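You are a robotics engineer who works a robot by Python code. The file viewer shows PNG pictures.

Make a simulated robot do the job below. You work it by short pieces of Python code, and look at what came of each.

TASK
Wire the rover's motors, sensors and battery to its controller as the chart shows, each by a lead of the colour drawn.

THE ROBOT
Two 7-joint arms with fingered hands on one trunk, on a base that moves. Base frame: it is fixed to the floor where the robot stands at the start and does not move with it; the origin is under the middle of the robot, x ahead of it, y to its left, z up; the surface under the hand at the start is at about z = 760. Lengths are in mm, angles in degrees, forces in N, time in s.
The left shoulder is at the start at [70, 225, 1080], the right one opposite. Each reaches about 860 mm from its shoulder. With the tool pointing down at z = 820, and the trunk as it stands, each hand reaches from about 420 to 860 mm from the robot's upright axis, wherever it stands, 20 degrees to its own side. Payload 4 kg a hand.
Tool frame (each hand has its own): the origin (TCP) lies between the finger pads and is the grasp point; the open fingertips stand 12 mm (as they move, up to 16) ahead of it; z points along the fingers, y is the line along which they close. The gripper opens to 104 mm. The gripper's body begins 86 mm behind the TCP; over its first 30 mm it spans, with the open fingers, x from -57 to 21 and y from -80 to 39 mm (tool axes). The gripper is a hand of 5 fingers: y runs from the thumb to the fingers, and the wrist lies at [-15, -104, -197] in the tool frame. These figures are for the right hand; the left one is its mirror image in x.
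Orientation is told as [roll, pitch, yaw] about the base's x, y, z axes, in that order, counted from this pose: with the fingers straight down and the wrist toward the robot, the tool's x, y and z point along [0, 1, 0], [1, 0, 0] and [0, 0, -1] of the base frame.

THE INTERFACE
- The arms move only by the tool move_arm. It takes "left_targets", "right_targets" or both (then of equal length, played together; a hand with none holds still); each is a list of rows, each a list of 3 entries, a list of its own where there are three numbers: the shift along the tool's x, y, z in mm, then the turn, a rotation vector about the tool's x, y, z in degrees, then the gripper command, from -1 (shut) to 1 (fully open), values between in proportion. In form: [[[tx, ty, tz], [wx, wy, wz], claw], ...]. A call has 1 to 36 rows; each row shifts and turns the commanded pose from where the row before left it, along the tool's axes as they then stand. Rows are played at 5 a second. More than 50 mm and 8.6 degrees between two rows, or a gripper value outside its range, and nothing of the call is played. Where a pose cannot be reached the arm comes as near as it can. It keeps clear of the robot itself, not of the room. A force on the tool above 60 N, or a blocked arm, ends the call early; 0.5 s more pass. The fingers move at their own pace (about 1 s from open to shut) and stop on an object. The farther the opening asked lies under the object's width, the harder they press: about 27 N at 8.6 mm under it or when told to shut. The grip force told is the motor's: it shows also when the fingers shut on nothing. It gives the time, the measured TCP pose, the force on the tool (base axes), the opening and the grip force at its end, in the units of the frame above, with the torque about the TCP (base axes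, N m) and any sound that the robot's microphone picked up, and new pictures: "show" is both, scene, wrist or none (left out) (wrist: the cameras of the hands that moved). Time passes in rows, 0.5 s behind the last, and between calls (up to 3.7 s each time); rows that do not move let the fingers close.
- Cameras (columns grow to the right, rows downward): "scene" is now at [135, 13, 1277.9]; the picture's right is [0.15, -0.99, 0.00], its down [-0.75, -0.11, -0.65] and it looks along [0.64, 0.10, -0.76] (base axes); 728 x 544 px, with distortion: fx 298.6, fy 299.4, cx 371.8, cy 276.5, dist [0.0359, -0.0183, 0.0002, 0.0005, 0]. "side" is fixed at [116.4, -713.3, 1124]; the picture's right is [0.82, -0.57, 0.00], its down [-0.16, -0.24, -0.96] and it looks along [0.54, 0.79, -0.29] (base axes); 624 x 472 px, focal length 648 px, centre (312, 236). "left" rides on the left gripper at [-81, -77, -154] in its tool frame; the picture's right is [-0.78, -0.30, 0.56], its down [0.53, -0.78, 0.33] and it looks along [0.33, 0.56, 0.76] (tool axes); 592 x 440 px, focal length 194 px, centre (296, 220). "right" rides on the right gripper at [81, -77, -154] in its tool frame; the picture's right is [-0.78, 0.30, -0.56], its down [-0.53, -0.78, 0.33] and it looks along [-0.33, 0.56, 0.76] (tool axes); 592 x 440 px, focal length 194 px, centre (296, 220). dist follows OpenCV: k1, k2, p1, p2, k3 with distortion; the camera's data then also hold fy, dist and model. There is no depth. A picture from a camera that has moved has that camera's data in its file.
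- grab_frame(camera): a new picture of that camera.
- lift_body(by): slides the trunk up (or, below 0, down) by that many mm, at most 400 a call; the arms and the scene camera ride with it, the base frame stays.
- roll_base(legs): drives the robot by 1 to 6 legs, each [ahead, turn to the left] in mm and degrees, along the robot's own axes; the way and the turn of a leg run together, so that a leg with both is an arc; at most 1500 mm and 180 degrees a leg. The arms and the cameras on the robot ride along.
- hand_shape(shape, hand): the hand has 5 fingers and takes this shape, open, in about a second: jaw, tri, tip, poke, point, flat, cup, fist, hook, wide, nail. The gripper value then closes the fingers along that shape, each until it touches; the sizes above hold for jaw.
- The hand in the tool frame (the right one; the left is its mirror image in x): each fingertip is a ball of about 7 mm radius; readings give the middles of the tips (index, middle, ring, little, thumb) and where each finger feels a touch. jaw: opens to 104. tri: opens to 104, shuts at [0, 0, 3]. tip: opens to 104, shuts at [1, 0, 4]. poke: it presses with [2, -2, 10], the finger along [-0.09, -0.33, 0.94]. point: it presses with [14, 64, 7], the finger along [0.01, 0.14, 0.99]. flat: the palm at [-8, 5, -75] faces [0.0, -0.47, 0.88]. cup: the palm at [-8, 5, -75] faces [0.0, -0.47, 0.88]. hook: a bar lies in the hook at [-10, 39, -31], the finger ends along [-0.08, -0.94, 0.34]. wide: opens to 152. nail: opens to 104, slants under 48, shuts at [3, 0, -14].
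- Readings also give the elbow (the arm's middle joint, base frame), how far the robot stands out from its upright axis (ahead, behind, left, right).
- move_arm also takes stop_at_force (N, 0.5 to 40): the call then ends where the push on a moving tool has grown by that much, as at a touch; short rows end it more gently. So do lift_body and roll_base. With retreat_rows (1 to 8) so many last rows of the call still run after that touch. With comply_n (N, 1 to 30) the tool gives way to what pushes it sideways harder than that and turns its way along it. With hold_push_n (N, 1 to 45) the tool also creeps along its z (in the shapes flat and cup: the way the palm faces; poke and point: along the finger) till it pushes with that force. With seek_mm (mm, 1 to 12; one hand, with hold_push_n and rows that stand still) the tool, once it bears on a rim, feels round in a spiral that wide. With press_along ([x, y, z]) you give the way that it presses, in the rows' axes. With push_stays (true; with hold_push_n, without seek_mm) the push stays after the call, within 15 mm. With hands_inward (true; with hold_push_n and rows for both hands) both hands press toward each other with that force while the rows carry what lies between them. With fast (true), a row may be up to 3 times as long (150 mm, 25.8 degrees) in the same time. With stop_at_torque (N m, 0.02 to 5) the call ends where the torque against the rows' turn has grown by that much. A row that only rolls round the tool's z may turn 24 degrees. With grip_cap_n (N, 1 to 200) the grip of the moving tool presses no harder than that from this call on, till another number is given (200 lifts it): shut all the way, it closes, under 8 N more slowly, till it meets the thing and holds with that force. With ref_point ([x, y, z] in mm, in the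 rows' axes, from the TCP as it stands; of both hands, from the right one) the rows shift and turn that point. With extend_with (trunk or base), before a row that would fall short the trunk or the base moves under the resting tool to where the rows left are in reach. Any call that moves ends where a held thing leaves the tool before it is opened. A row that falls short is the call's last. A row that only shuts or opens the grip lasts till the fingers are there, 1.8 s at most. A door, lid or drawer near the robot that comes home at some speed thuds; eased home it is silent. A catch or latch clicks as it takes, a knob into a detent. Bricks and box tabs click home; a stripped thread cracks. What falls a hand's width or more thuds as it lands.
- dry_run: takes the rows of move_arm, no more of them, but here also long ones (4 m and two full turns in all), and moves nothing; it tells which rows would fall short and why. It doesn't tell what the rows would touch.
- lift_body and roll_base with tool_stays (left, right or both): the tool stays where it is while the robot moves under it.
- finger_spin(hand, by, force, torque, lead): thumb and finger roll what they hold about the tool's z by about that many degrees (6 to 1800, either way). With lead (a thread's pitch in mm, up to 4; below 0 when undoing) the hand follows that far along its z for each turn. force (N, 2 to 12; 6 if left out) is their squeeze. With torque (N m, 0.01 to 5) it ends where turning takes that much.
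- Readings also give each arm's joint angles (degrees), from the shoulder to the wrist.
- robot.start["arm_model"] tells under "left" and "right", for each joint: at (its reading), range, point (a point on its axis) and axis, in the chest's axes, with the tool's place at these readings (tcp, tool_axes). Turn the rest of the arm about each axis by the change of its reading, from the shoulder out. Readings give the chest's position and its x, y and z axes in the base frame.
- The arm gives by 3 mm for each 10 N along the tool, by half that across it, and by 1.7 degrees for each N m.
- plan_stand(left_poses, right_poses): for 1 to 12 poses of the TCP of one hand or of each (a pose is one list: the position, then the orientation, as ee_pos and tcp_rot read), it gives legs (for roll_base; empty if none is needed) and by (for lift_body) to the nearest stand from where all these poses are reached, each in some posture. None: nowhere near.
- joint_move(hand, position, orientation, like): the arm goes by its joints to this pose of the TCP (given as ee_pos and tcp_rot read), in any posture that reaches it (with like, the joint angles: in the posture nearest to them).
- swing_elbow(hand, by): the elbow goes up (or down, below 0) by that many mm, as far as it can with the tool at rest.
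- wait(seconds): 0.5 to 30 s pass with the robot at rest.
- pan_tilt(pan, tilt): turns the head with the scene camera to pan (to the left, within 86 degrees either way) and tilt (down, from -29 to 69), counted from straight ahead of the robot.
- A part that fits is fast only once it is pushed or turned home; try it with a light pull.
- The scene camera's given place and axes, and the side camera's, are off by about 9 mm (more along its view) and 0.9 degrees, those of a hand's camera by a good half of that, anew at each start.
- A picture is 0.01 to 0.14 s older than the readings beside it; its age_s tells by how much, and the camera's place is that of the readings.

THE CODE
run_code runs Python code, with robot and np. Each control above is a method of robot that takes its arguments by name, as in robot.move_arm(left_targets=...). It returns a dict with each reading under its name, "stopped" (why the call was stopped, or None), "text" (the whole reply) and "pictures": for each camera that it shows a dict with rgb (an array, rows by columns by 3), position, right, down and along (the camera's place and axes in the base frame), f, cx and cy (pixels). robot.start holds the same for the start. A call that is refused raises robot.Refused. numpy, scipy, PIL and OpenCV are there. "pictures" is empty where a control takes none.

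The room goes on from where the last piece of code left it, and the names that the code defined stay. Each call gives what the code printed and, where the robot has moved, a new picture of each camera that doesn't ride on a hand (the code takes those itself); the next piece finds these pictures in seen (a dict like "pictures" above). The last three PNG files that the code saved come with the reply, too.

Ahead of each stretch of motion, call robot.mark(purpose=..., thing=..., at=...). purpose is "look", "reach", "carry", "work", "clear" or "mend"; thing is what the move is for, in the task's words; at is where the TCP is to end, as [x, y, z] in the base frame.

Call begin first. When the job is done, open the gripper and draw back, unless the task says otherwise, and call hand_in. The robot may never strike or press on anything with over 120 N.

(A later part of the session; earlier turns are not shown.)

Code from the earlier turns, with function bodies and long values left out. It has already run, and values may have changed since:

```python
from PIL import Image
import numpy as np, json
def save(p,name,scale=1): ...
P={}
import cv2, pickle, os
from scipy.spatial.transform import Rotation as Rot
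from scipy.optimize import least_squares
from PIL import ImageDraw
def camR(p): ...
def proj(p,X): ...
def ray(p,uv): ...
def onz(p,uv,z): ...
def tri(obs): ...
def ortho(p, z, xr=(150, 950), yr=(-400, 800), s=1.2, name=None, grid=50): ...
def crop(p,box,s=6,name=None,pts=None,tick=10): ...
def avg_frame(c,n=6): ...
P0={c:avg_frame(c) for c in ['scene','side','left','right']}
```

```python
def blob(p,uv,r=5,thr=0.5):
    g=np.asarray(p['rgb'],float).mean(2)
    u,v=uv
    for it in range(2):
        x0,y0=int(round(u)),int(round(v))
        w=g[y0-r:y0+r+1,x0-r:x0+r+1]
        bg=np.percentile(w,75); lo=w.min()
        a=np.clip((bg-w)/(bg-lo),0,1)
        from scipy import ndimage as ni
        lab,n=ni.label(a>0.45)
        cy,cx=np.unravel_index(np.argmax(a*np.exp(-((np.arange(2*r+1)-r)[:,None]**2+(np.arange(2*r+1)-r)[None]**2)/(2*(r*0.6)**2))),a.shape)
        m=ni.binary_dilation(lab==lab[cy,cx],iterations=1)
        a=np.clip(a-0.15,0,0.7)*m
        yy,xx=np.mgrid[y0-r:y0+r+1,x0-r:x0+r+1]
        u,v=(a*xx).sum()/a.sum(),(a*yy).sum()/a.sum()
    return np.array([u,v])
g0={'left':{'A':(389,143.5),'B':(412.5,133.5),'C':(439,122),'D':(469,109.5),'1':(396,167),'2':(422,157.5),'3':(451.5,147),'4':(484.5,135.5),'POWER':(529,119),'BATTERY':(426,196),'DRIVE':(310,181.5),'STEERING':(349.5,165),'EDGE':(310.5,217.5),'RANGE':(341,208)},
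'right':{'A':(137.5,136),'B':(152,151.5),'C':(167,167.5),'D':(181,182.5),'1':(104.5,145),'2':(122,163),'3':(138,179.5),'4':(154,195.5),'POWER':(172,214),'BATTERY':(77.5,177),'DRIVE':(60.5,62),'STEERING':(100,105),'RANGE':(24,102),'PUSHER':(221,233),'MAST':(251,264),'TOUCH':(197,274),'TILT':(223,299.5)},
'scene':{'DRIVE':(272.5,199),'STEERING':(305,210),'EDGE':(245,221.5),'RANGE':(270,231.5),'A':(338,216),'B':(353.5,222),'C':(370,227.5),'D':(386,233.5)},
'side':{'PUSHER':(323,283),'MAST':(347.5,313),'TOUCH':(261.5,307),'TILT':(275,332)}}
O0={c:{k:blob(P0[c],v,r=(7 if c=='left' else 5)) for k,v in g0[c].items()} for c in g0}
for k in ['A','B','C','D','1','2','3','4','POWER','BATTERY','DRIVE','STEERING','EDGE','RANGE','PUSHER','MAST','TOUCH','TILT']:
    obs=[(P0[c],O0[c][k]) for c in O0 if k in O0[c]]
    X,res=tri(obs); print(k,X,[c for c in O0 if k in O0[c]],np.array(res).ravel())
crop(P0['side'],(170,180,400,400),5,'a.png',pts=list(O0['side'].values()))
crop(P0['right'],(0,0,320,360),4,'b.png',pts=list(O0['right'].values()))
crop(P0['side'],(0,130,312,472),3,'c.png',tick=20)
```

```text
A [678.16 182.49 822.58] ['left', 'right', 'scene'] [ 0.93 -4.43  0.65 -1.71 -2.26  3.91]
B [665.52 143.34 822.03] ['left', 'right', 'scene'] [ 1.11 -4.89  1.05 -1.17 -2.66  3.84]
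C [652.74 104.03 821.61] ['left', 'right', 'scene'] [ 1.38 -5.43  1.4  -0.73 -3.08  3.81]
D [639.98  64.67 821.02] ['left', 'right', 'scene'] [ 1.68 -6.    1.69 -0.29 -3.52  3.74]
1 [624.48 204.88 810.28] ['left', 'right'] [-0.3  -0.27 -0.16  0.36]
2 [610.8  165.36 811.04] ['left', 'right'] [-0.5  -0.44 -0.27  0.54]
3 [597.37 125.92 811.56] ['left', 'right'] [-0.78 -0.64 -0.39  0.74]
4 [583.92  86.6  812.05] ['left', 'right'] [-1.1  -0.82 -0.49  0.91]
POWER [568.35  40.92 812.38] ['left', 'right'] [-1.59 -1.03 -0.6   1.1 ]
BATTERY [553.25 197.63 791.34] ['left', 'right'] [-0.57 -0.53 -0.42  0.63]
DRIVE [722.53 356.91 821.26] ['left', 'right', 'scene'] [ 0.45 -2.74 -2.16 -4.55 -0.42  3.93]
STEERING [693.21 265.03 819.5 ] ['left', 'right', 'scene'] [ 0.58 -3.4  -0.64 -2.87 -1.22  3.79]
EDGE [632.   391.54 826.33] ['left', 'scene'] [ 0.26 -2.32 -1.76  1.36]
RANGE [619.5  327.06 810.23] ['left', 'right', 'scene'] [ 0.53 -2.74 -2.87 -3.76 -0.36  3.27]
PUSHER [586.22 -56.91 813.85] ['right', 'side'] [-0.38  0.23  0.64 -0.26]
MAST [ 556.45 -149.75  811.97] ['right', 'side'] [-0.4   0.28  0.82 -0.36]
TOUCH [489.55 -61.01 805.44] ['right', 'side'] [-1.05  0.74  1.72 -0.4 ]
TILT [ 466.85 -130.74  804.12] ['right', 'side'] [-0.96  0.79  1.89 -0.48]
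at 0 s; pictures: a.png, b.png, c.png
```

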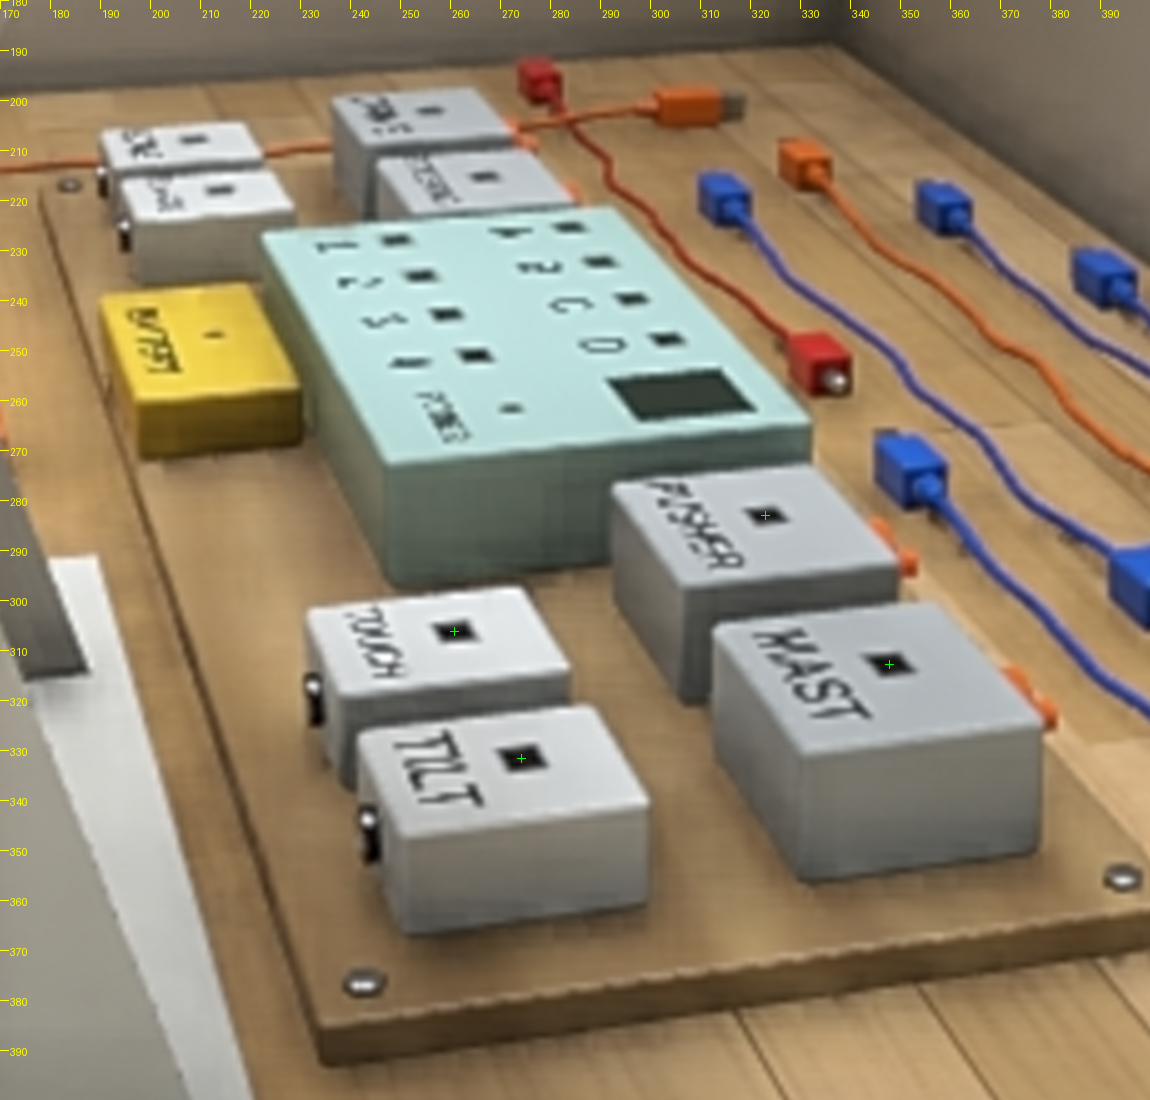

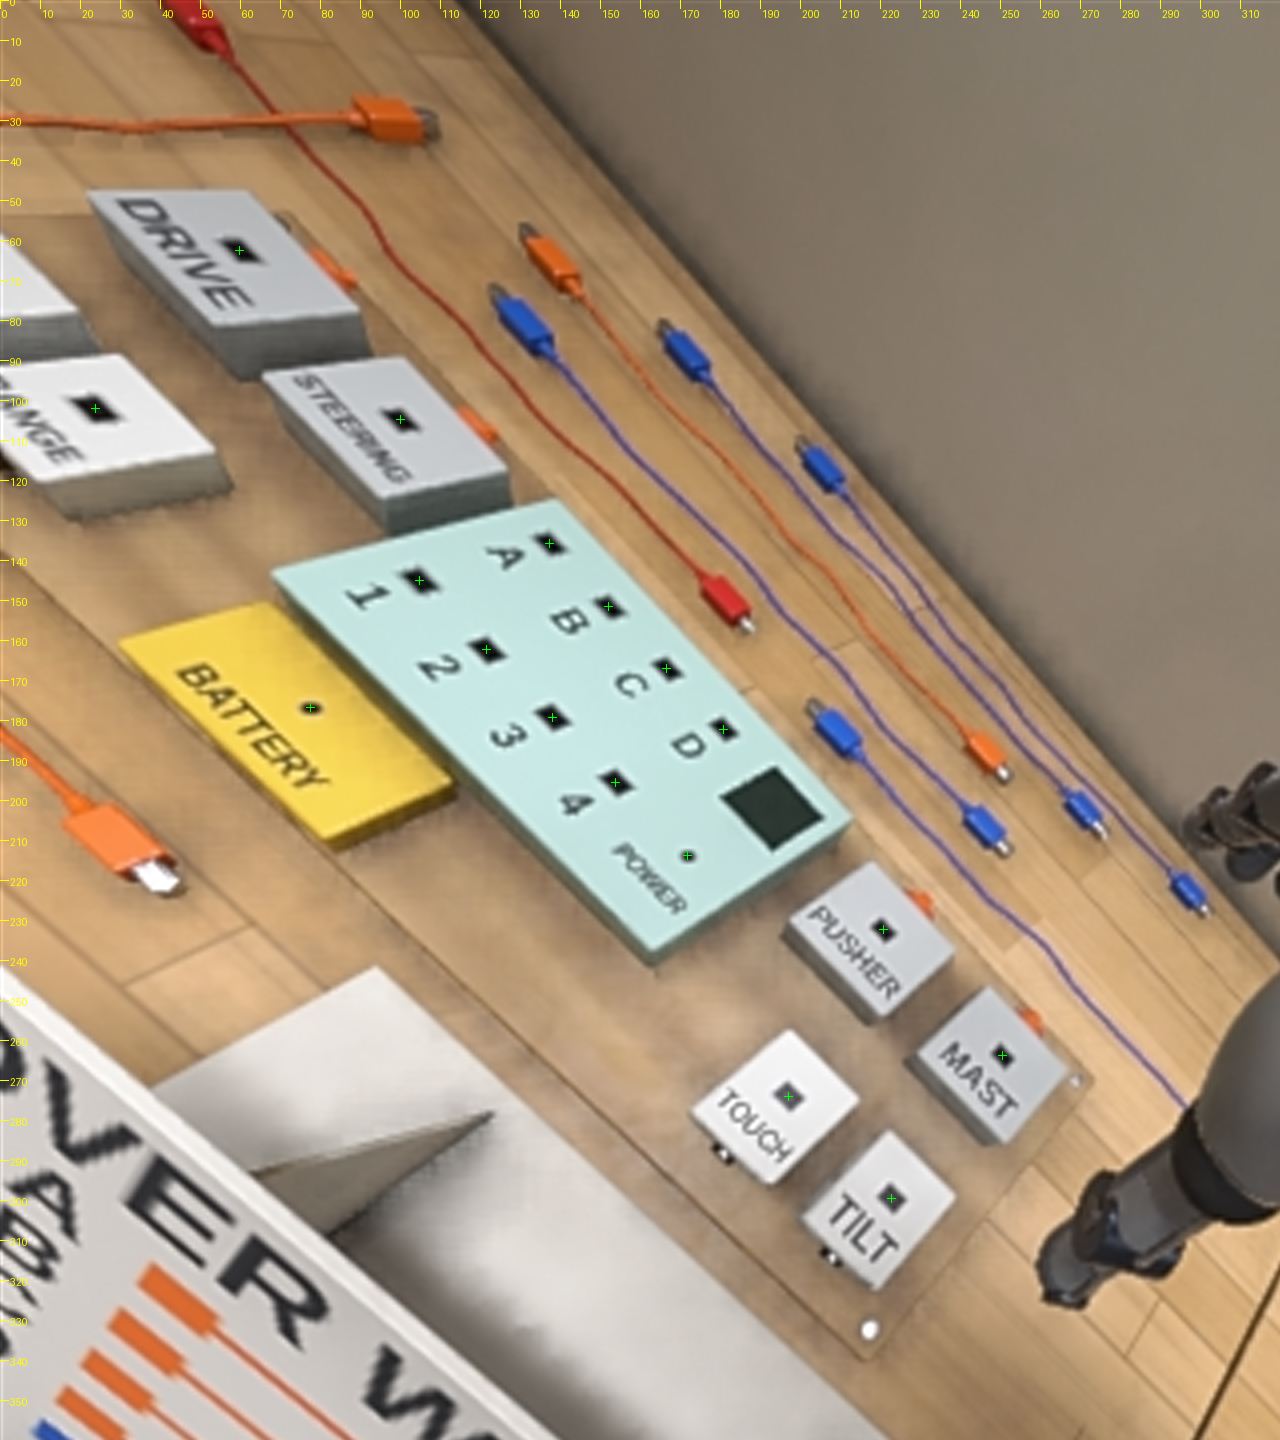

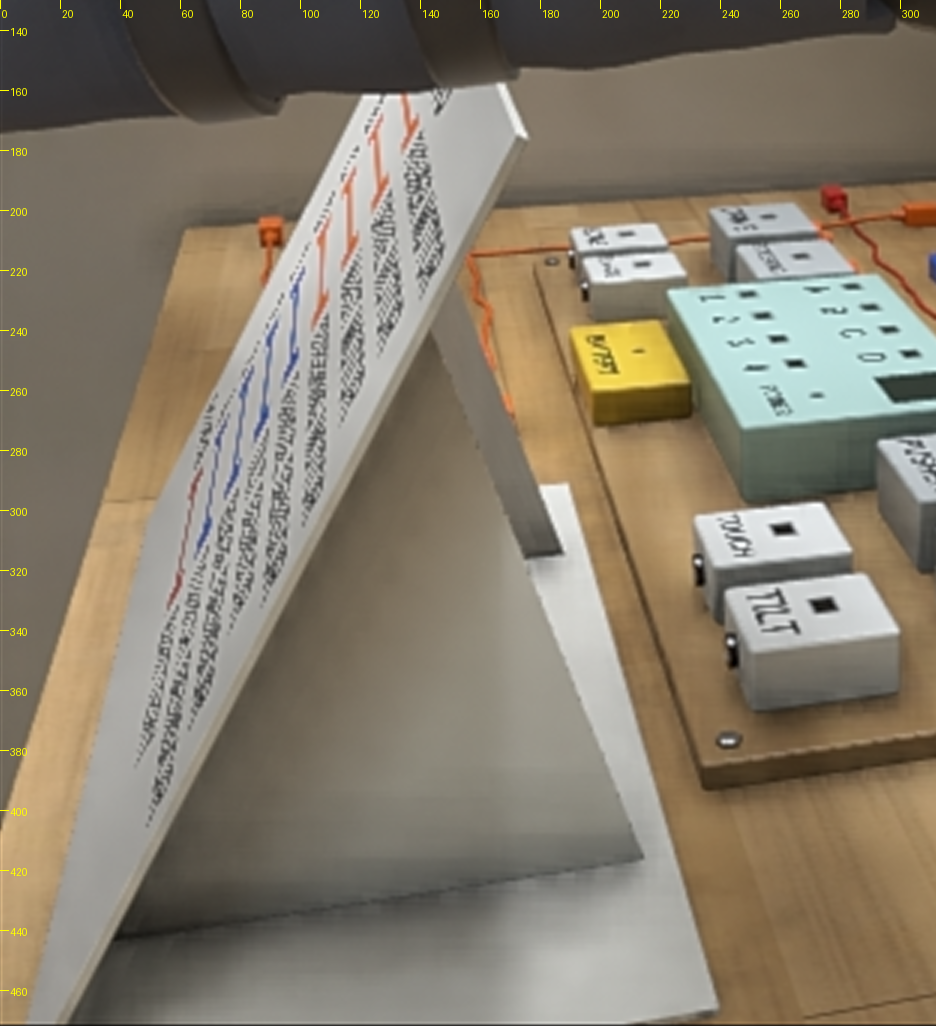

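```python
g0['side'].update({'1':(249,228),'2':(254,235),'3':(259,243),'4':(265,251),'POWER':(272,261.5),'A':(283.5,225),'B':(290,232),'C':(296,239.5),'D':(303,247.5),'BATTERY':(212.5,246.5),'EDGE':(208.5,207.5),'RANGE':(214,218),'DRIVE':(256,202),'STEERING':(266.5,215)})
O0['side']={k:blob(P0['side'],v,r=4) for k,v in g0['side'].items()}
print(O0['side'])
crop(P0['scene'],(50,130,370,420),4,'a.png',pts=list(O0['scene'].values()))
crop(P0['scene'],(340,130,728,440),3.5,'b.png',pts=list(O0['scene'].values()))
crop(P0['right'],(0,200,340,440),4,'c.png')
```

```text
{'PUSHER': array([323.15, 283.11]), 'MAST': array([347.87, 312.85]), 'TOUCH': array([260.88, 306.31]), 'TILT': array([274.56, 331.68]), '1': array([249.19, 227.95]), '2': array([254.15, 235.14]), '3': array([259.18, 242.79]), '4': array([265.02, 251.05]), 'POWER': array([272.2 , 261.63]), 'A': array([283.86, 225.43]), 'B': array([289.93, 232.33]), 'C': array([296.26, 239.7 ]), 'D': array([303.32, 247.8 ]), 'BATTERY': array([212.84, 246.9 ]), 'EDGE': array([208.66, 207.79]), 'RANGE': array([214.01, 217.95]), 'DRIVE': array([256.01, 202.15]), 'STEERING': array([266.9 , 215.33])}
at 0 s; pictures: a.png, b.png, c.png
```

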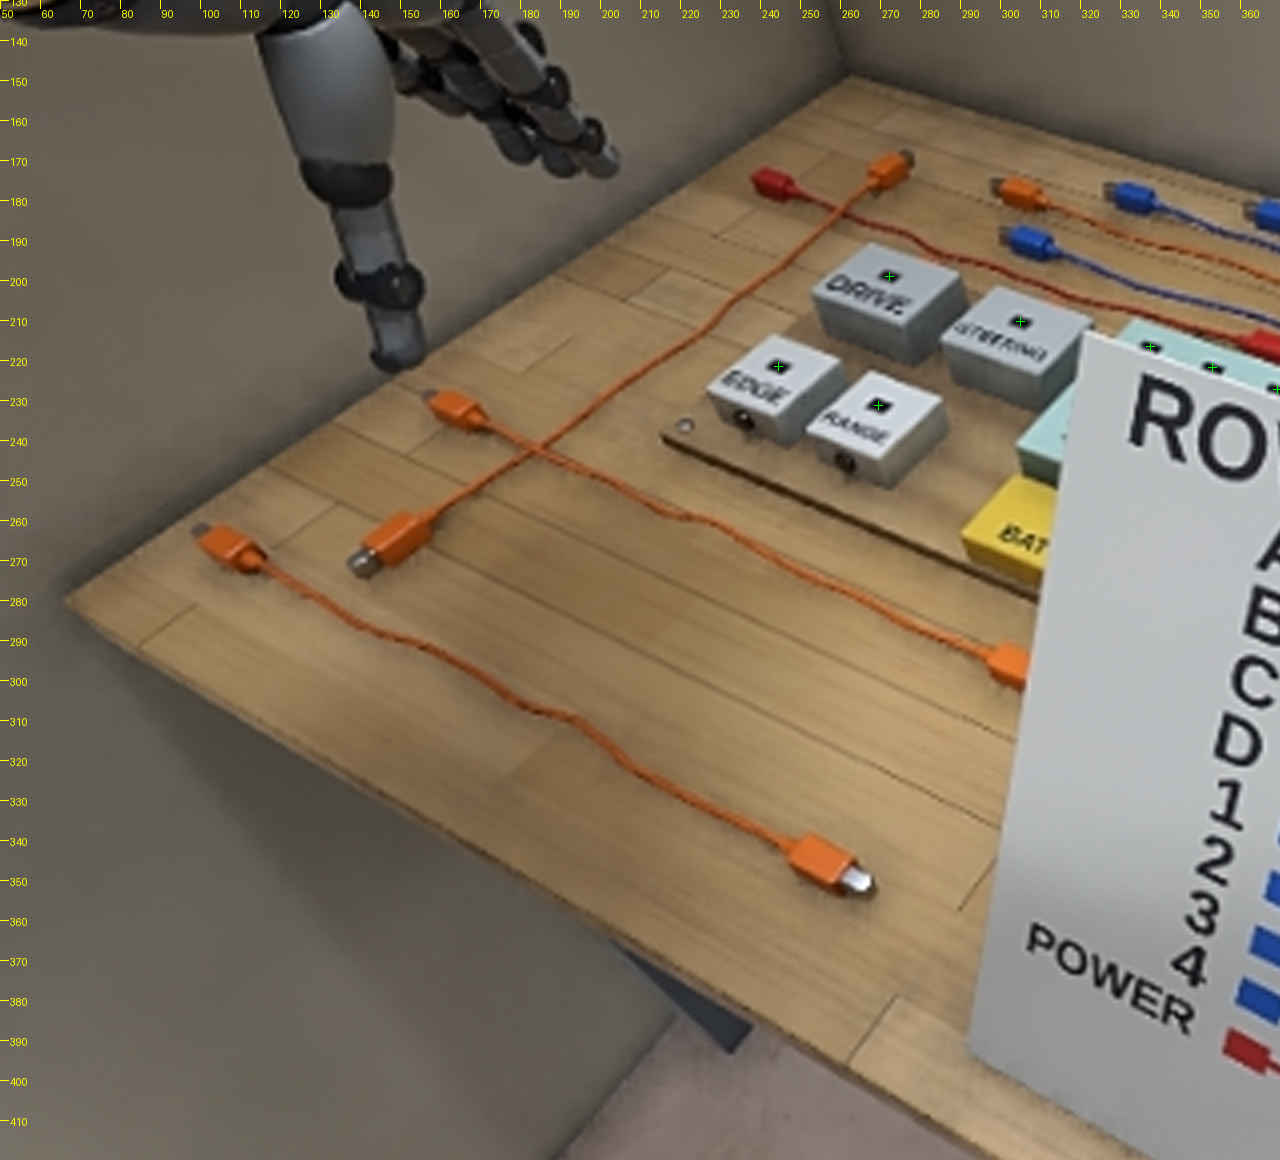

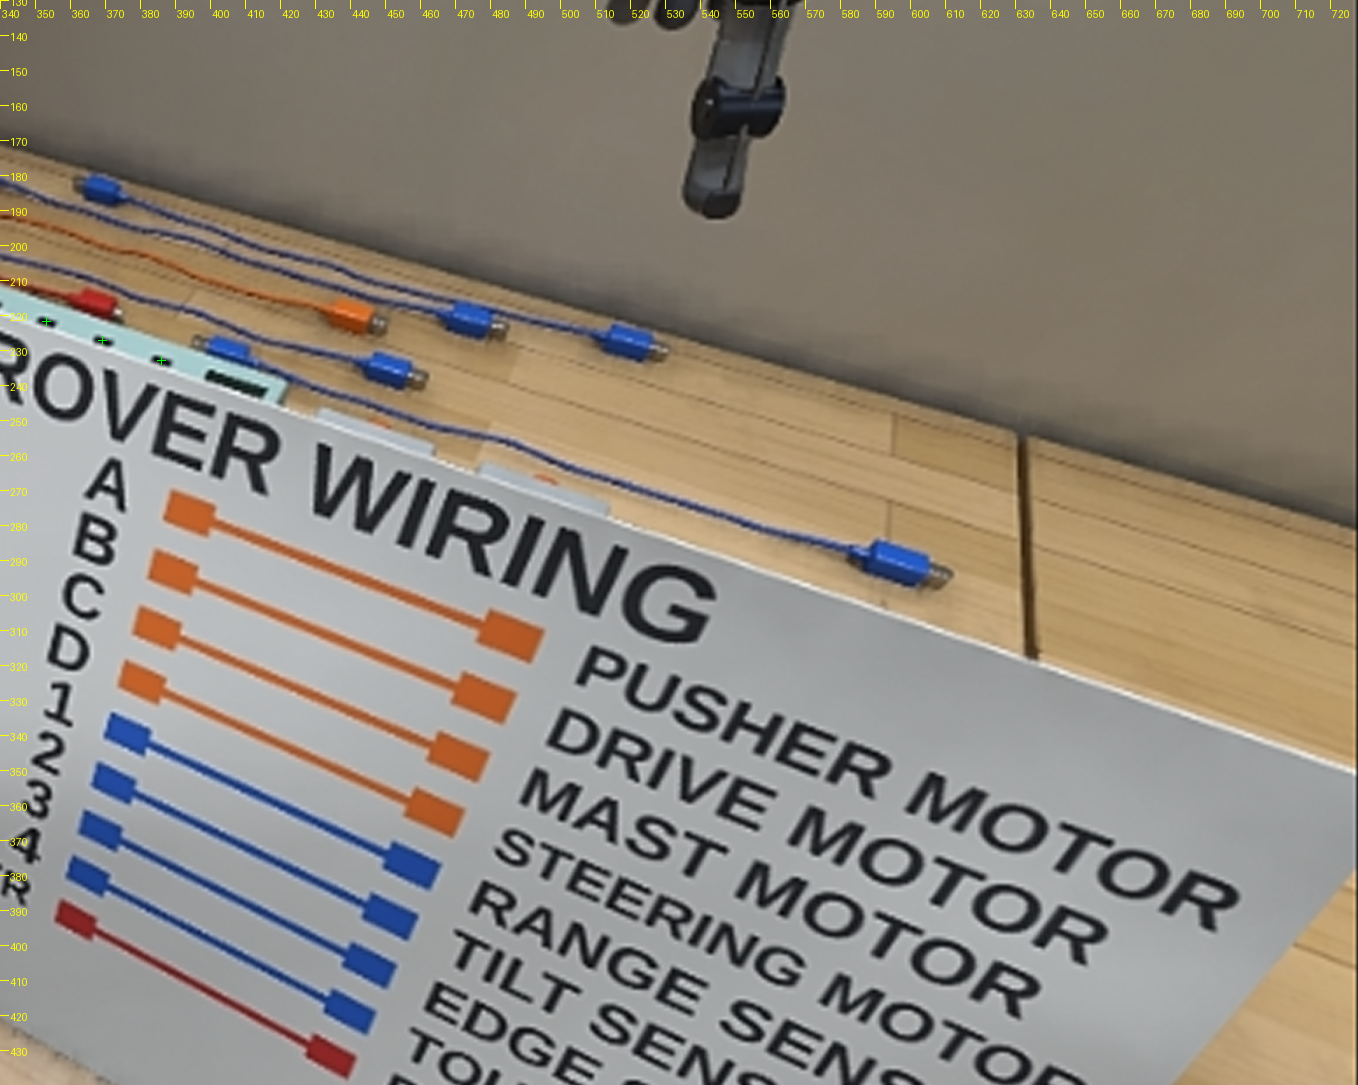

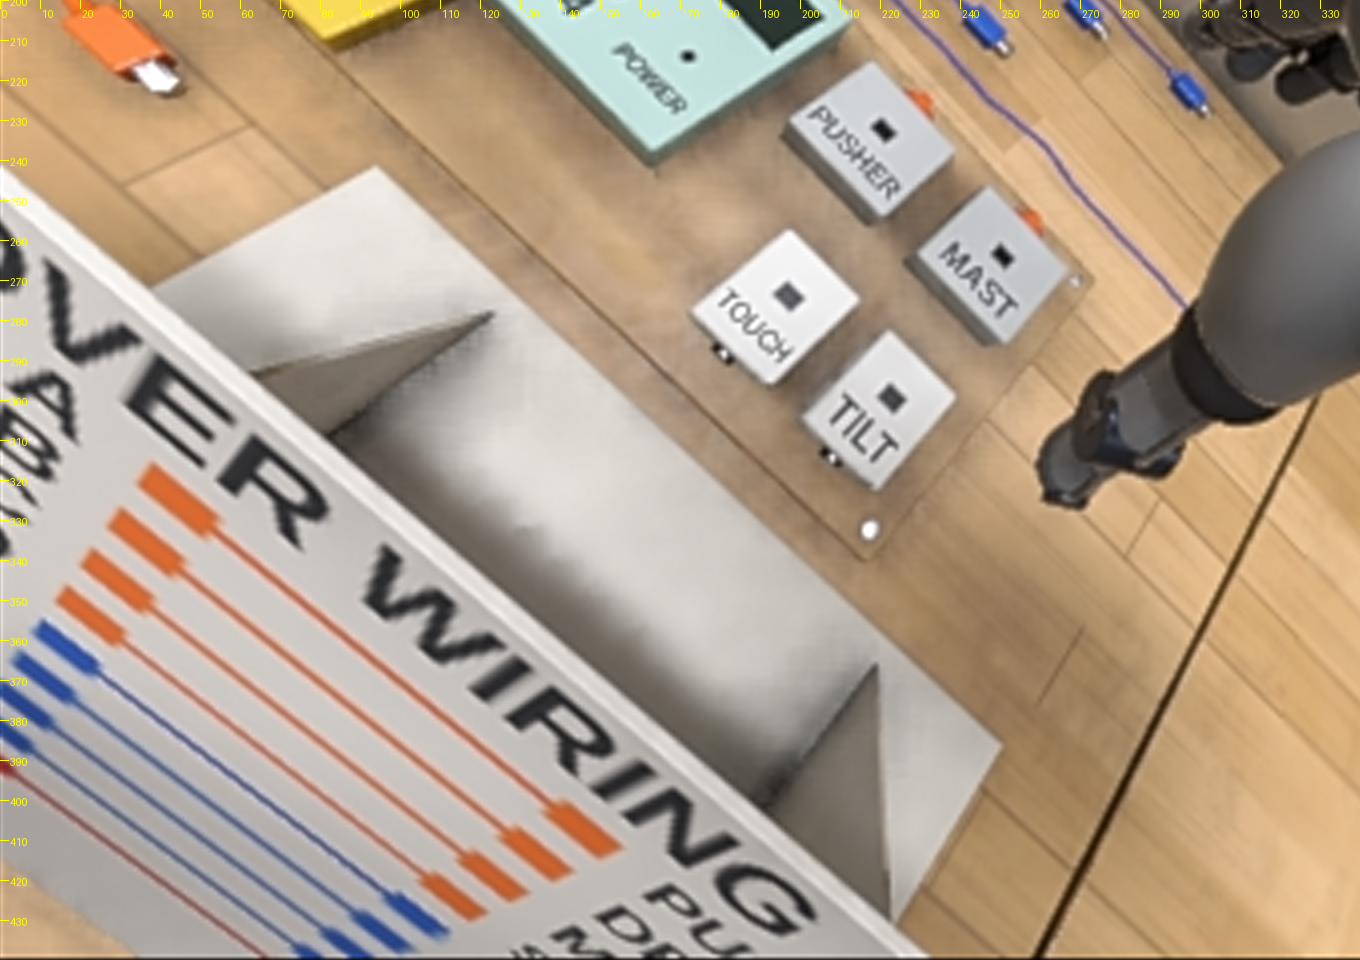

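```python
from scipy import ndimage as ni
def cscore(rgb,col):
    a=np.asarray(rgb,float); R,G,B=a[...,0],a[...,1],a[...,2]
    if col=='B': return (B-R)/(B+R+10)+0.25   # wood about 0, blue about .8
    if col=='O': return (R-G)/(R+G+10)*3-0.25
    if col=='R': return (R-G)/(R+G+10)*2-0.15
def hcent(p,uv,col,r=14,op=2):
    s=4; x0,y0=int(uv[0])-r,int(uv[1])-r
    M=np.array([[1/s,0,x0],[0,1/s,y0]],float)
    w=cv2.warpAffine(np.asarray(p['rgb']).astype(np.uint8),M,(2*r*s,2*r*s),flags=cv2.INTER_CUBIC|cv2.WARP_INVERSE_MAP)
    m=(cscore(w,col)>0.42).astype(np.uint8)
    m=ni.binary_fill_holes(m).astype(np.uint8)
    k=cv2.getStructuringElement(cv2.MORPH_ELLIPSE,(int(2*op*s)+1,)*2)
    m=cv2.morphologyEx(m,cv2.MORPH_OPEN,k)
    lab,n=ni.label(m); l=lab[r*s,r*s]
    if l==0: return np.array(uv,float)*np.nan
    yy,xx=np.nonzero(lab==l); return np.array([x0+xx.mean()/s,y0+yy.mean()/s])
gp={'scene':{'O1L':(107,266),'O1R':(254,344),'O2L':(163,232),'O3N':(148,265),'O3F':(272,173),'RL':(243,176),'B1L':(307,190),'B1R':(451,236),'O4L':(305,178),'O4R':(440,220),'B2L':(333,179),'B2R':(474,221),'B3L':(369,184),'B3R':(519,228),'B4R':(596,291)},
'left':{'O1L':(254,327),'O1R':(471,331),'O2R':(450,241),'O3F':(279,165),'RL':(264,186),'RR':(402,122),'B1L':(321,152),'B1R':(531,50),'O4L':(307,146),'O4R':(489,52),'B2L':(329,126),'B2R':(537,14),'B3L':(364,100)},
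'right':{'O2R':(28,209),'O3F':(97,30),'RR':(182,150),'B1L':(131,80),'B1R':(246,207),'O4L':(138,65),'O4R':(246,188),'B2L':(172,88),'B2R':(271,202),'B3L':(206,117),'B3R':(297,222),'B4L':(210,183)},
'side':{'O1L':(90,207),'O3F':(307,201),'RL':(278,196),'RR':(334,252),'B1L':(315,219),'B1R':(400,297),'O4L':(331,213),'O4R':(414,284),'B2L':(358,221),'B3L':(390,236),'B3R':(519,330),'B4L':(352,274),'B4R':(502,420)}}
for c in gp:
    for k,v in gp[c].items():
        h=hcent(P0[c],v,k[0],r=20,op=2.2)
        if not np.isfinite(h[0]) or np.linalg.norm(h-v)>2.5: print(c,k,v,h); h=np.array(v,float)
        O0[c][k]=h
O0['left'].update({'footL':(518.5,212),'screwFL':(302,242.5),'cornerFL':(238.5,355)})
O0['right'].update({'footL':(94.2,241.5),'footR':(250.5,386.3),'screwFR':(217.3,332.2),'screwBR':(268.8,270),'chA1':(44.6,324.8),'chA2':(146,407.2),'ch1a':(16.8,362),'ch1b':(104.3,428.8)})
O0['side'].update({'footL':(189.3,291.2),'footR':(239.5,466),'screwFR':(242.8,376.5),'screwBR':(394.4,355.3),'screwFL':(183.8,217),'cornerBL':(338,188.5),'cornerFL':(62,206),'chTR':(175,175)})
O0['scene'].update({'screwFL':(221.3,236.3),'cornerBL':(263,148.5),'cornerFL':(66,279.8),'chA1':(394.2,276.8),'chA2':(486,312),'ch1a':(376.5,339.6),'ch1b':(457.6,377.3)})
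O0['left']['cornerBL']=(253.5,156.5)
def corr(p,d):
    # d: 3 shift (camera axes, mm), 3 rotation (camera axes, deg)
    R=camR(p); q=dict(p); q['position']=np.asarray(p['position'],float)+R.T@d[:3]
    R2=Rot.from_rotvec(np.radians(d[3:6])).as_matrix().T@R
    q['right'],q['down'],q['along']=R2; return q
cams=['scene','side','left','right']
keys=[k for k in sorted(set(sum([list(O0[c]) for c in O0],[]))) if sum(k in O0[c] for c in O0)>=2]
X0=np.array([tri([(P0[c],O0[c][k]) for c in cams if k in O0[c]])[0] for k in keys])
plugs=[k for k in keys if k[0] in 'OBR' and len(k) in (2,3)]
grp=[['A','B','C','D','1','2','3','4','POWER'],['DRIVE','STEERING','PUSHER','MAST'],['EDGE','RANGE','TOUCH','TILT'],plugs,['screwFL','screwFR','screwBR']]
SK=grp[0]+grp[1]+grp[2]+['BATTERY']
def res(x):
    D=x[:24].reshape(4,6); X=dict(zip(keys,x[24:].reshape(-1,3))); r=[]
    for i,c in enumerate(cams):
        q=corr(P0[c],D[i]); ks=[k for k in keys if k in O0[c]]
        e=proj(q,np.array([X[k] for k in ks]))-np.array([O0[c][k] for k in ks])
        w=np.array([1/0.2 if k in SK else 1/0.5 for k in ks])
        r+=list((e*w[:,None]).ravel())
        sp,sr=(5,0.52) if i<2 else (3,0.3)
        r+=list(D[i,:3]/sp)+list(D[i,3:]/sr)
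    for g in grp:
        z=np.array([X[k][2] for k in g]); r+=list((z-z.mean())/0.4)
    return np.array(r)
sol=least_squares(res,np.r_[np.zeros(24),X0.ravel()],loss='soft_l1')
D0=dict(zip(cams,sol.x[:24].reshape(4,6))); XW=dict(zip(keys,sol.x[24:].reshape(-1,3)))
print(D0,sol.cost)
dv=XW['DRIVE']-XW['MAST']; ang=np.arctan2(dv[1],dv[0])-np.pi/2; print(np.degrees(ang))
TU=np.array([np.cos(ang),np.sin(ang),0]);TV=np.array([-np.sin(ang),np.cos(ang),0]);TZ=np.array([0,0,1.])
RT=np.array([TU,TV,TZ]).T
for k in keys:
    print(k,XW[k],RT.T@XW[k],np.array([proj(corr(P0[c],D0[c]),XW[k])-O0[c][k] for c in cams if k in O0[c]]).ravel())
```

```text
scene O3N (148, 265) [150.42 264.25]
left O1R (471, 331) [nan nan]
left O2R (450, 241) [nan nan]
{'scene': array([-5.65,  5.35, 21.34, -0.37, -0.34,  0.06]), 'side': array([ 1.1 ,  0.55,  1.9 , -0.38,  0.23, -0.29]), 'left': array([-1.35, -1.24,  1.5 , -0.06,  0.02, -0.39]), 'right': array([ 4.42,  4.18, -4.84,  0.15, -0.05,  0.45])} 34.137173427125774
-18.488625215566678
1 [626.13 205.85 811.82] [528.54 393.79 811.82] [ 0.02  0.05  0.02 -0.03 -0.04 -0.02]
2 [612.84 166.13 811.76] [528.53 351.9  811.76] [-0.06 -0.   -0.02 -0.02  0.04 -0.01]
3 [599.43 126.41 811.8 ] [528.4  309.98 811.8 ] [ 0.08 -0.01  0.01  0.   -0.08  0.03]
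4 [586.22  86.62 811.77] [528.49 268.05 811.77] [-0.03  0.02 -0.01 -0.06 -0.02  0.01]
A [683.03 186.93 811.8 ] [588.5  393.89 811.8 ] [-0.22  0.12  0.03 -0.03  0.03 -0.04  0.05 -0.  ]
B [669.71 147.19 811.81] [588.47 351.97 811.81] [-0.2   0.09  0.02 -0.01  0.01 -0.05  0.06  0.01]
B1L [834.18 310.58 769.37] [692.64 559.08 769.37] [-0.   -0.07 -0.25 -0.28 -0.06 -0.03  0.2   0.09]
B1R [705.31 -82.53 769.58] [695.08 145.4  769.58] [ 0.04 -0.2   0.09  0.3  -0.07  0.04 -0.3   0.2 ]
B2L [899.29 251.17 769.37] [773.23 523.39 769.37] [ 0.14 -0.04 -0.18 -0.28 -0.02  0.03  0.15 -0.01]
B2R [ 766.99 -141.54  769.55] [772.28 108.99 769.55] [ 0.19  0.02 -0.08  0.3   0.34  0.19]
B3L [889.89 144.47 769.45] [798.15 419.21 769.45] [ 0.12  0.   -0.04 -0.16 -0.22  0.2   0.18  0.28]
B3R [ 757.39 -247.13  769.51] [796.67   5.81 769.51] [-0.13 -0.13  0.09  0.09 -0.29  0.22]
B4L [706.56  25.91 769.32] [661.88 248.63 769.32] [-0.1  -0.41  0.21  0.13]
B4R [ 580.65 -367.86  769.44] [ 667.34 -164.74  769.44] [ 0.1  -0.39 -0.1   0.11]
BATTERY [554.24 198.34 793.54] [462.74 363.86 793.54] [ 0.03 -0.    0.03  0.04 -0.   -0.04]
C [656.23 107.43 811.91] [588.29 309.99 811.91] [-0.21  0.13  0.09  0.01  0.03 -0.04 -0.01 -0.01]
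D [642.96  67.66 811.81] [588.32 268.06 811.81] [-0.16  0.12  0.06 -0.01  0.03 -0.04  0.   -0.01]
DRIVE [731.09 365.5  807.82] [577.45 578.48 807.82] [ 0.05  0.01  0.06  0.06  0.01  0.05 -0.04 -0.03]
EDGE [647.24 404.16 799.82] [485.67 588.55 799.82] [ 0.02 -0.09  0.01  0.15 -0.01  0.07]
MAST [ 557.04 -155.02  807.6 ] [577.45  29.63 807.6 ] [-0.01 -0.03  0.03  0.01]
O1L [490.84 655.56 769.34] [257.62 777.38 769.34] [-0.06 -0.27 -0.11 -0.51  0.39  0.03]
O1R [360.64 266.28 769.52] [257.59 366.9  769.52] [ 1.48  0.09 -0.29  0.3 ]
O2R [476.82 214.52 769.67] [384.18 354.66 769.67] [-1.48  1.    0.54  1.72]
O3F [903.52 442.22 769.37] [716.65 705.92 769.37] [ 0.14  0.01 -0.56 -0.28 -0.    0.12  0.44 -0.17]
O4L [891.13 334.63 769.29] [739.02 599.95 769.29] [ 0.08 -0.16 -0.27 -0.4   0.17 -0.28 -0.01 -0.05]
O4R [757.69 -56.82 769.56] [736.6  186.39 769.56] [ 0.14 -0.14  0.09  0.04 -0.13  0.27 -0.02  0.6 ]
POWER [570.71  40.35 811.65] [528.46 219.25 811.65] [-0.03  0.01 -0.01 -0.08 -0.04 -0.01]
PUSHER [588.66 -60.33 807.65] [577.41 129.46 807.65] [ 0.01 -0.02 -0.01  0.02]
RANGE [623.48 333.02 799.68] [485.69 513.54 799.68] [ 0.12 -0.1   0.05  0.15  0.04  0.02 -0.09 -0.04]
RL [875.64 518.45 769.37] [666.04 769.38 769.37] [ 0.15 -0.02 -0.17 -0.32 -0.01 -0.1 ]
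RR [744.44 128.15 769.46] [665.38 357.61 769.46] [ 0.05  0.13 -0.03 -0.2  -0.25  0.01]
STEERING [699.4  270.88 807.74] [577.4  478.69 807.74] [ 0.07 -0.03  0.02  0.01 -0.01  0.06 -0.02  0.  ]
TILT [ 466.82 -135.68  799.52] [485.75  19.35 799.52] [-0.05 -0.02  0.09 -0.03]
TOUCH [490.45 -64.58 799.52] [485.62  94.28 799.52] [-0.   -0.04  0.01  0.02]
ch1a [332.3   44.69 903.4 ] [300.98 147.76 903.4 ] [-0.01 -0.    0.    0.  ]
ch1b [297.68 -59.12 903.33] [301.06  38.33 903.33] [ 0.33  0.05 -0.23 -0.17]
chA1 [376.21  30.37 982.68] [347.16 148.1  982.68] [-0.3  -0.11  0.11  0.14]
chA2 [341.38 -74.2  982.47] [347.29  37.89 982.47] [ 0.3   0.03 -0.21 -0.14]
cornerBL [1057.91  533.02  761.09] [834.28 840.99 761.09] [ 0.31 -0.16 -0.1   0.07 -0.17  0.15]
cornerFL [450.65 731.   760.88] [195.58 836.18 760.88] [-0.08  0.15 -0.21 -0.12  0.06 -0.51]
footL [474.3  116.72 762.09] [412.8  261.1  762.09] [-0.02 -0.03  0.04  0.13  0.1  -0.12]
footR [ 341.58 -280.92  761.95] [ 413.04 -158.1   761.95] [-0.07  0.01  0.1  -0.09]
screwBR [ 577.33 -217.03  772.58] [616.35 -22.74 772.58] [-0.07  0.04  0.14 -0.1 ]
screwFL [617.75 458.9  772.61] [440.34 631.12 772.61] [-0.03 -0.15 -0.14  0.34 -0.04 -0.13]
screwFR [ 410.4  -162.18  772.53] [440.65 -23.67 772.53] [-0.07 -0.06  0.14 -0.02]
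at 0 s; pictures: none, as the robot has not moved
```

```python
robot.mark(purpose='reach',thing='plugs of the leads (pinch shape)',at=[478,365,1004])
r=robot.hand_shape(shape='tip',hand='left')
r=robot.hand_shape(shape='tip',hand='right')
print(r['text'])
P1={c:avg_frame(c,3) for c in ['scene','left','right']}
save(P1['left'],'l.png',2);save(P1['right'],'r.png',2);save(P1['scene'],'s.png',2)
d=robot.dry_run(right_targets=[[[0,100,50],[0,30,0],0]])
print(d)
```

```text
t: 1.8
left_ee_pos: [477.8, 364.8, 1004.2]
left_tcp_rot: [0.1, 0.1, 0.0]
left_ft_force: [0.6, 0.0, -0.1]
left_torque: [-0.01, 0.01, -0.01]
left_finger_gap: 104.0
left_finger_force: 0.2
left_shape: tip
left_fingertips: [[0.4, 57.5, 2.6], [9.1, -3.1, -46.3], [25.3, -7.2, -54.6], [36.2, -8.1, -61.6], [0.7, -60.2, 1.9]]
left_joint angles: [45.0, 56.8, -4.2, 118.6, 62.3, -109.2, 27.5]
left_elbow: [213.6, 501.0, 966.2]
right_ee_pos: [496.2, -110.8, 1088.1]
right_tcp_rot: [0.0, 0.0, 0.0]
right_ft_force: [0.9, -0.4, 0.6]
right_torque: [0.01, 0.0, -0.01]
right_finger_gap: 103.5
right_finger_force: 0.0
right_shape: tip
right_fingertips: [[-0.1, 58.6, 3.4], [-8.7, -2.6, -42.8], [-25.2, -7.4, -50.0], [-36.2, -8.8, -54.7], [-1.1, -59.4, 1.7]]
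right_joint angles: [92.9, 30.3, -53.3, 111.2, 67.0, -115.2, 66.2]
right_elbow: [362.2, -376.1, 1106.0]
trunk travel left (down, up): [-575.0, 365.0]
robot x, y, heading: [-6.7, -0.5, 0.3]
stands out: [564.0, 270.0, 580.0, 454.0]
chest position: [0.4, -0.1, 1080.4]
chest axes: [[1.0, 0.0, -0.0001], [0.0, 1.0, -0.0001], [0.0001, 0.0001, 1.0]]
head pan, tilt: [8.6, 49.6]
{'stopped': None, 'text': 'every row is in reach\nright fingertips at the last pose, as now bent (base frame): [[655.0, -109.0, 1036.0], [594.0, -140.0, 1071.0], [589.0, -157.0, 1069.0], [586.0, -170.0, 1069.0], [538.0, -109.0, 1037.0]]', 'every row is in reach': '', 'right fingertips at the last pose, as now bent (base frame)': [[655.0, -109.0, 1036.0], [594.0, -140.0, 1071.0], [589.0, -157.0, 1069.0], [586.0, -170.0, 1069.0], [538.0, -109.0, 1037.0]], 'pictures': {}}
at 2 s; pictures: scene, side, l.png, r.png, s.png
```

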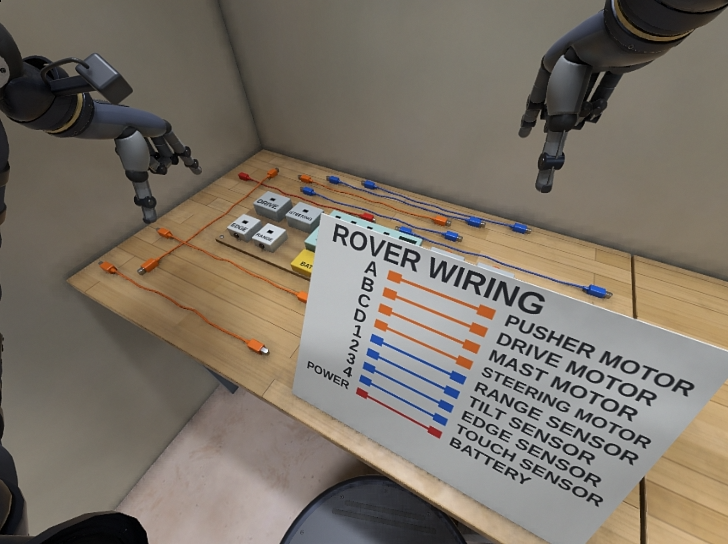

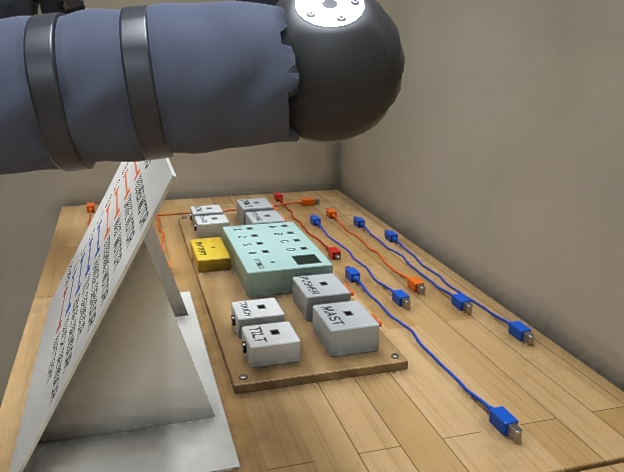

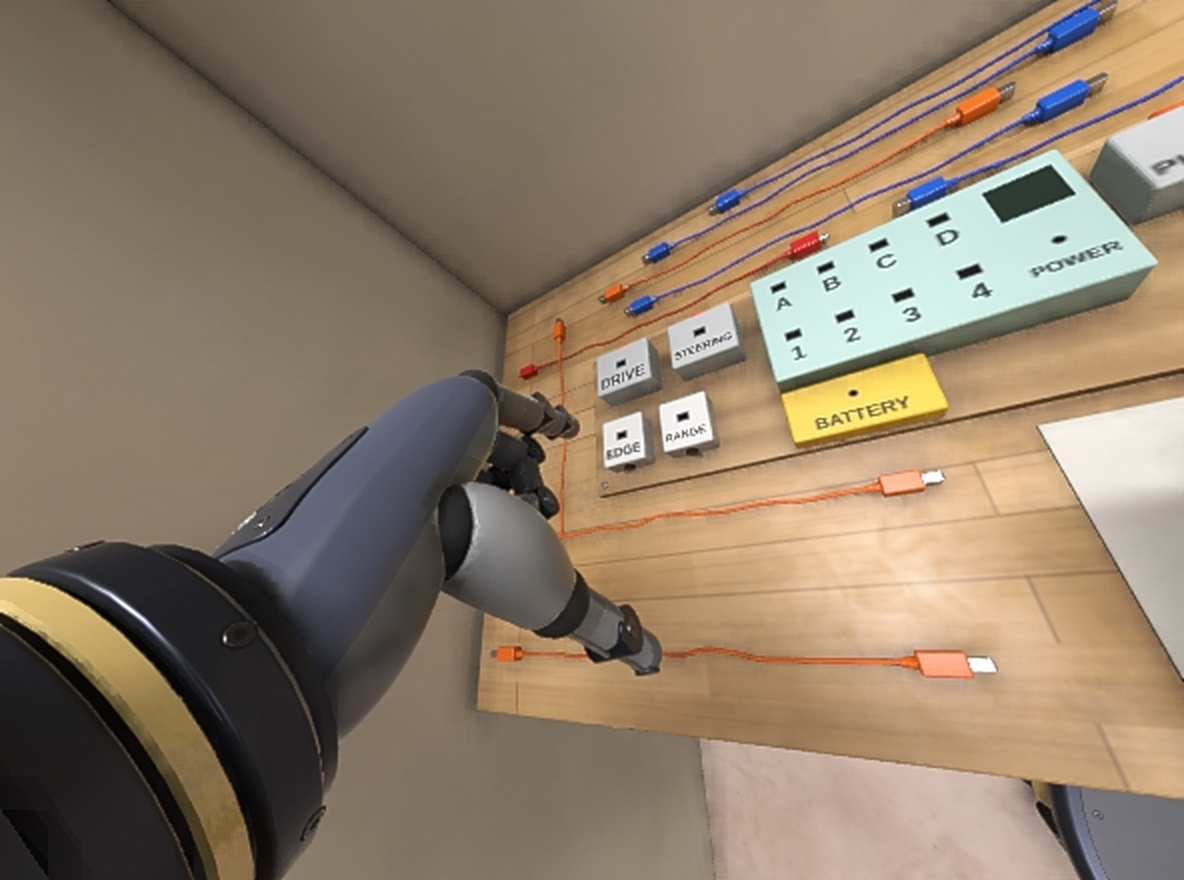

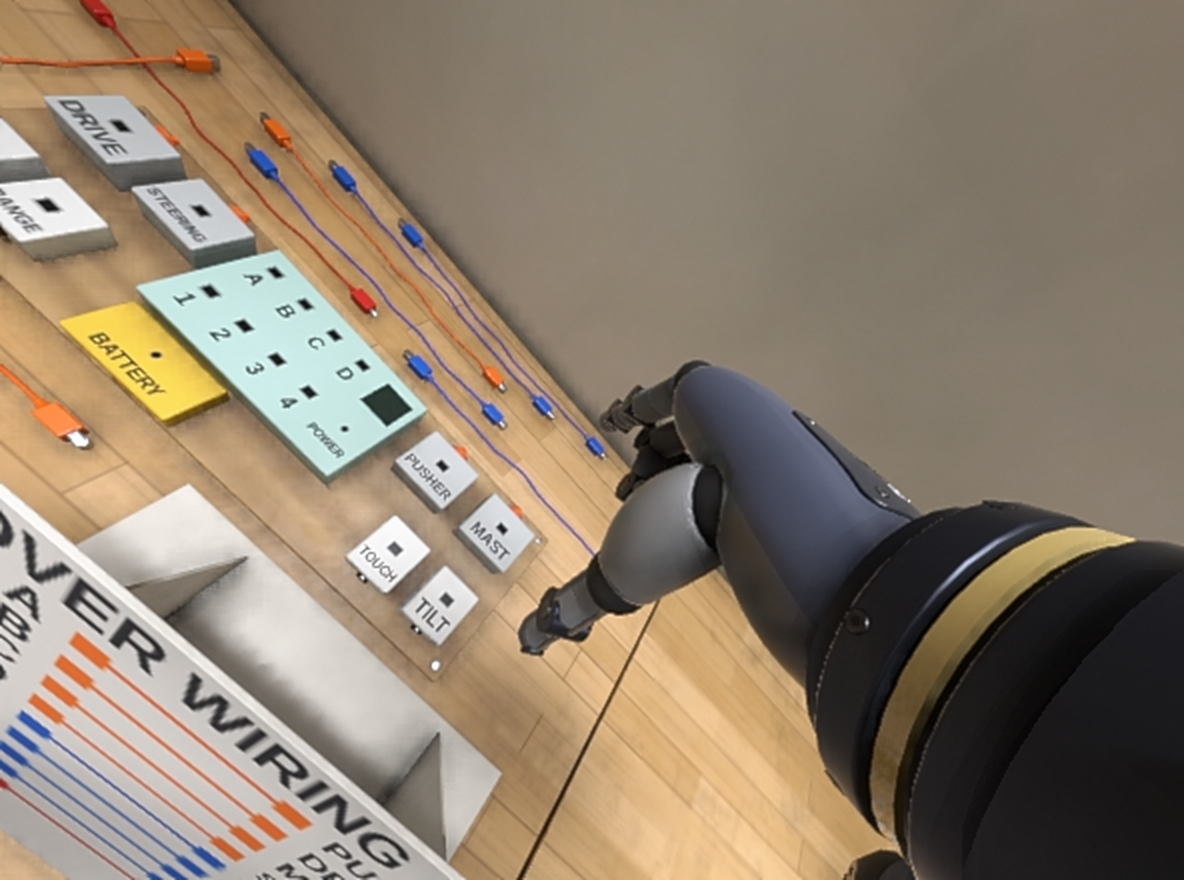

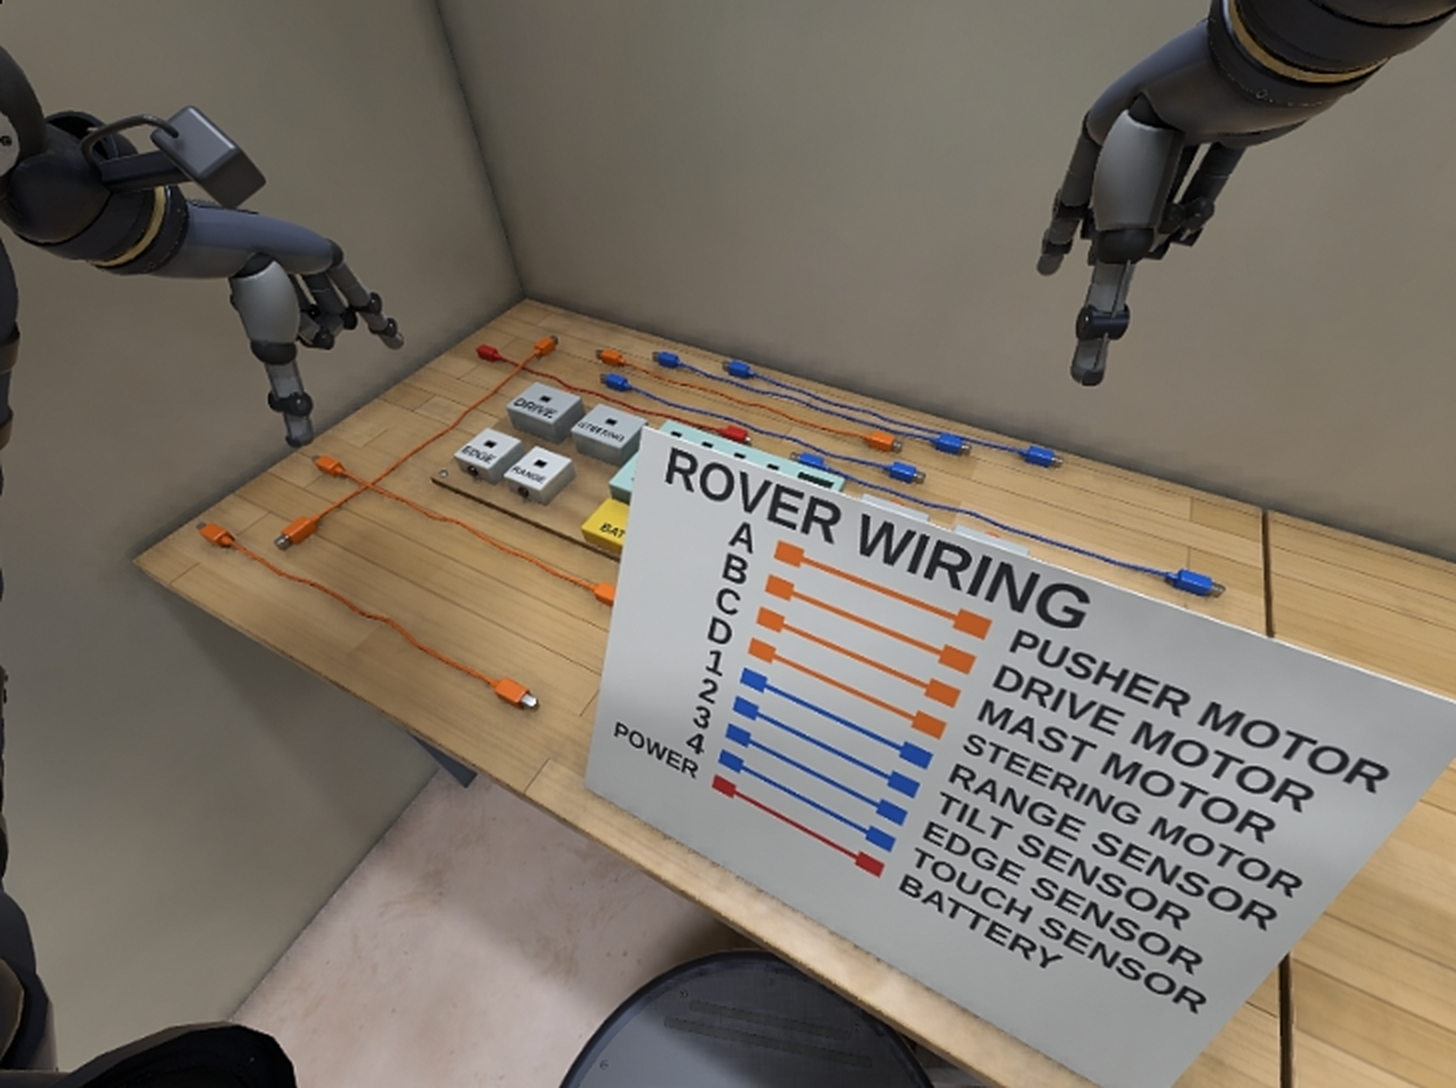

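```python
R0=np.array([[0,1,0],[1,0,0],[0,0,-1.]]).T
def rpy2R(rpy): return Rot.from_euler('xyz',rpy,degrees=True).as_matrix()@R0
def R2rpy(R): return Rot.from_matrix(R@R0.T).as_euler('xyz',degrees=True)
def pose(r,h): return np.array(r[h+'_ee_pos'],float),rpy2R(r[h+'_tcp_rot'])
S=r
def toolpts(r,h,pts):
    p,R=pose(r,h); return np.asarray(pts,float)@R.T+p
def lift(p,g=1.6):
    q=dict(p); q['rgb']=(255*(np.asarray(p['rgb'])/255.)**(1/g)).astype(np.uint8); return q
sc=corr(P1['scene'],D0['scene'])
pl=proj(sc,toolpts(r,'left',r['left_fingertips']+[[15,-104,-197],[-81,-77,-154],[0,0,0]]))
pr=proj(sc,toolpts(r,'right',r['right_fingertips']+[[-15,-104,-197],[81,-77,-154],[0,0,0]]))
crop(lift(sc),(0,20,230,240),5.5,'a.png',pts=pl)
crop(lift(sc),(490,0,728,210),5.5,'b.png',pts=pr)
lc=corr(P1['left'],D0['left'])
crop(lift(lc),(190,160,360,350),6,'c.png',pts=proj(lc,toolpts(r,'left',r['left_fingertips']+[[0,0,0]])))
```

```text
at 2 s; pictures: a.png, b.png, c.png
```

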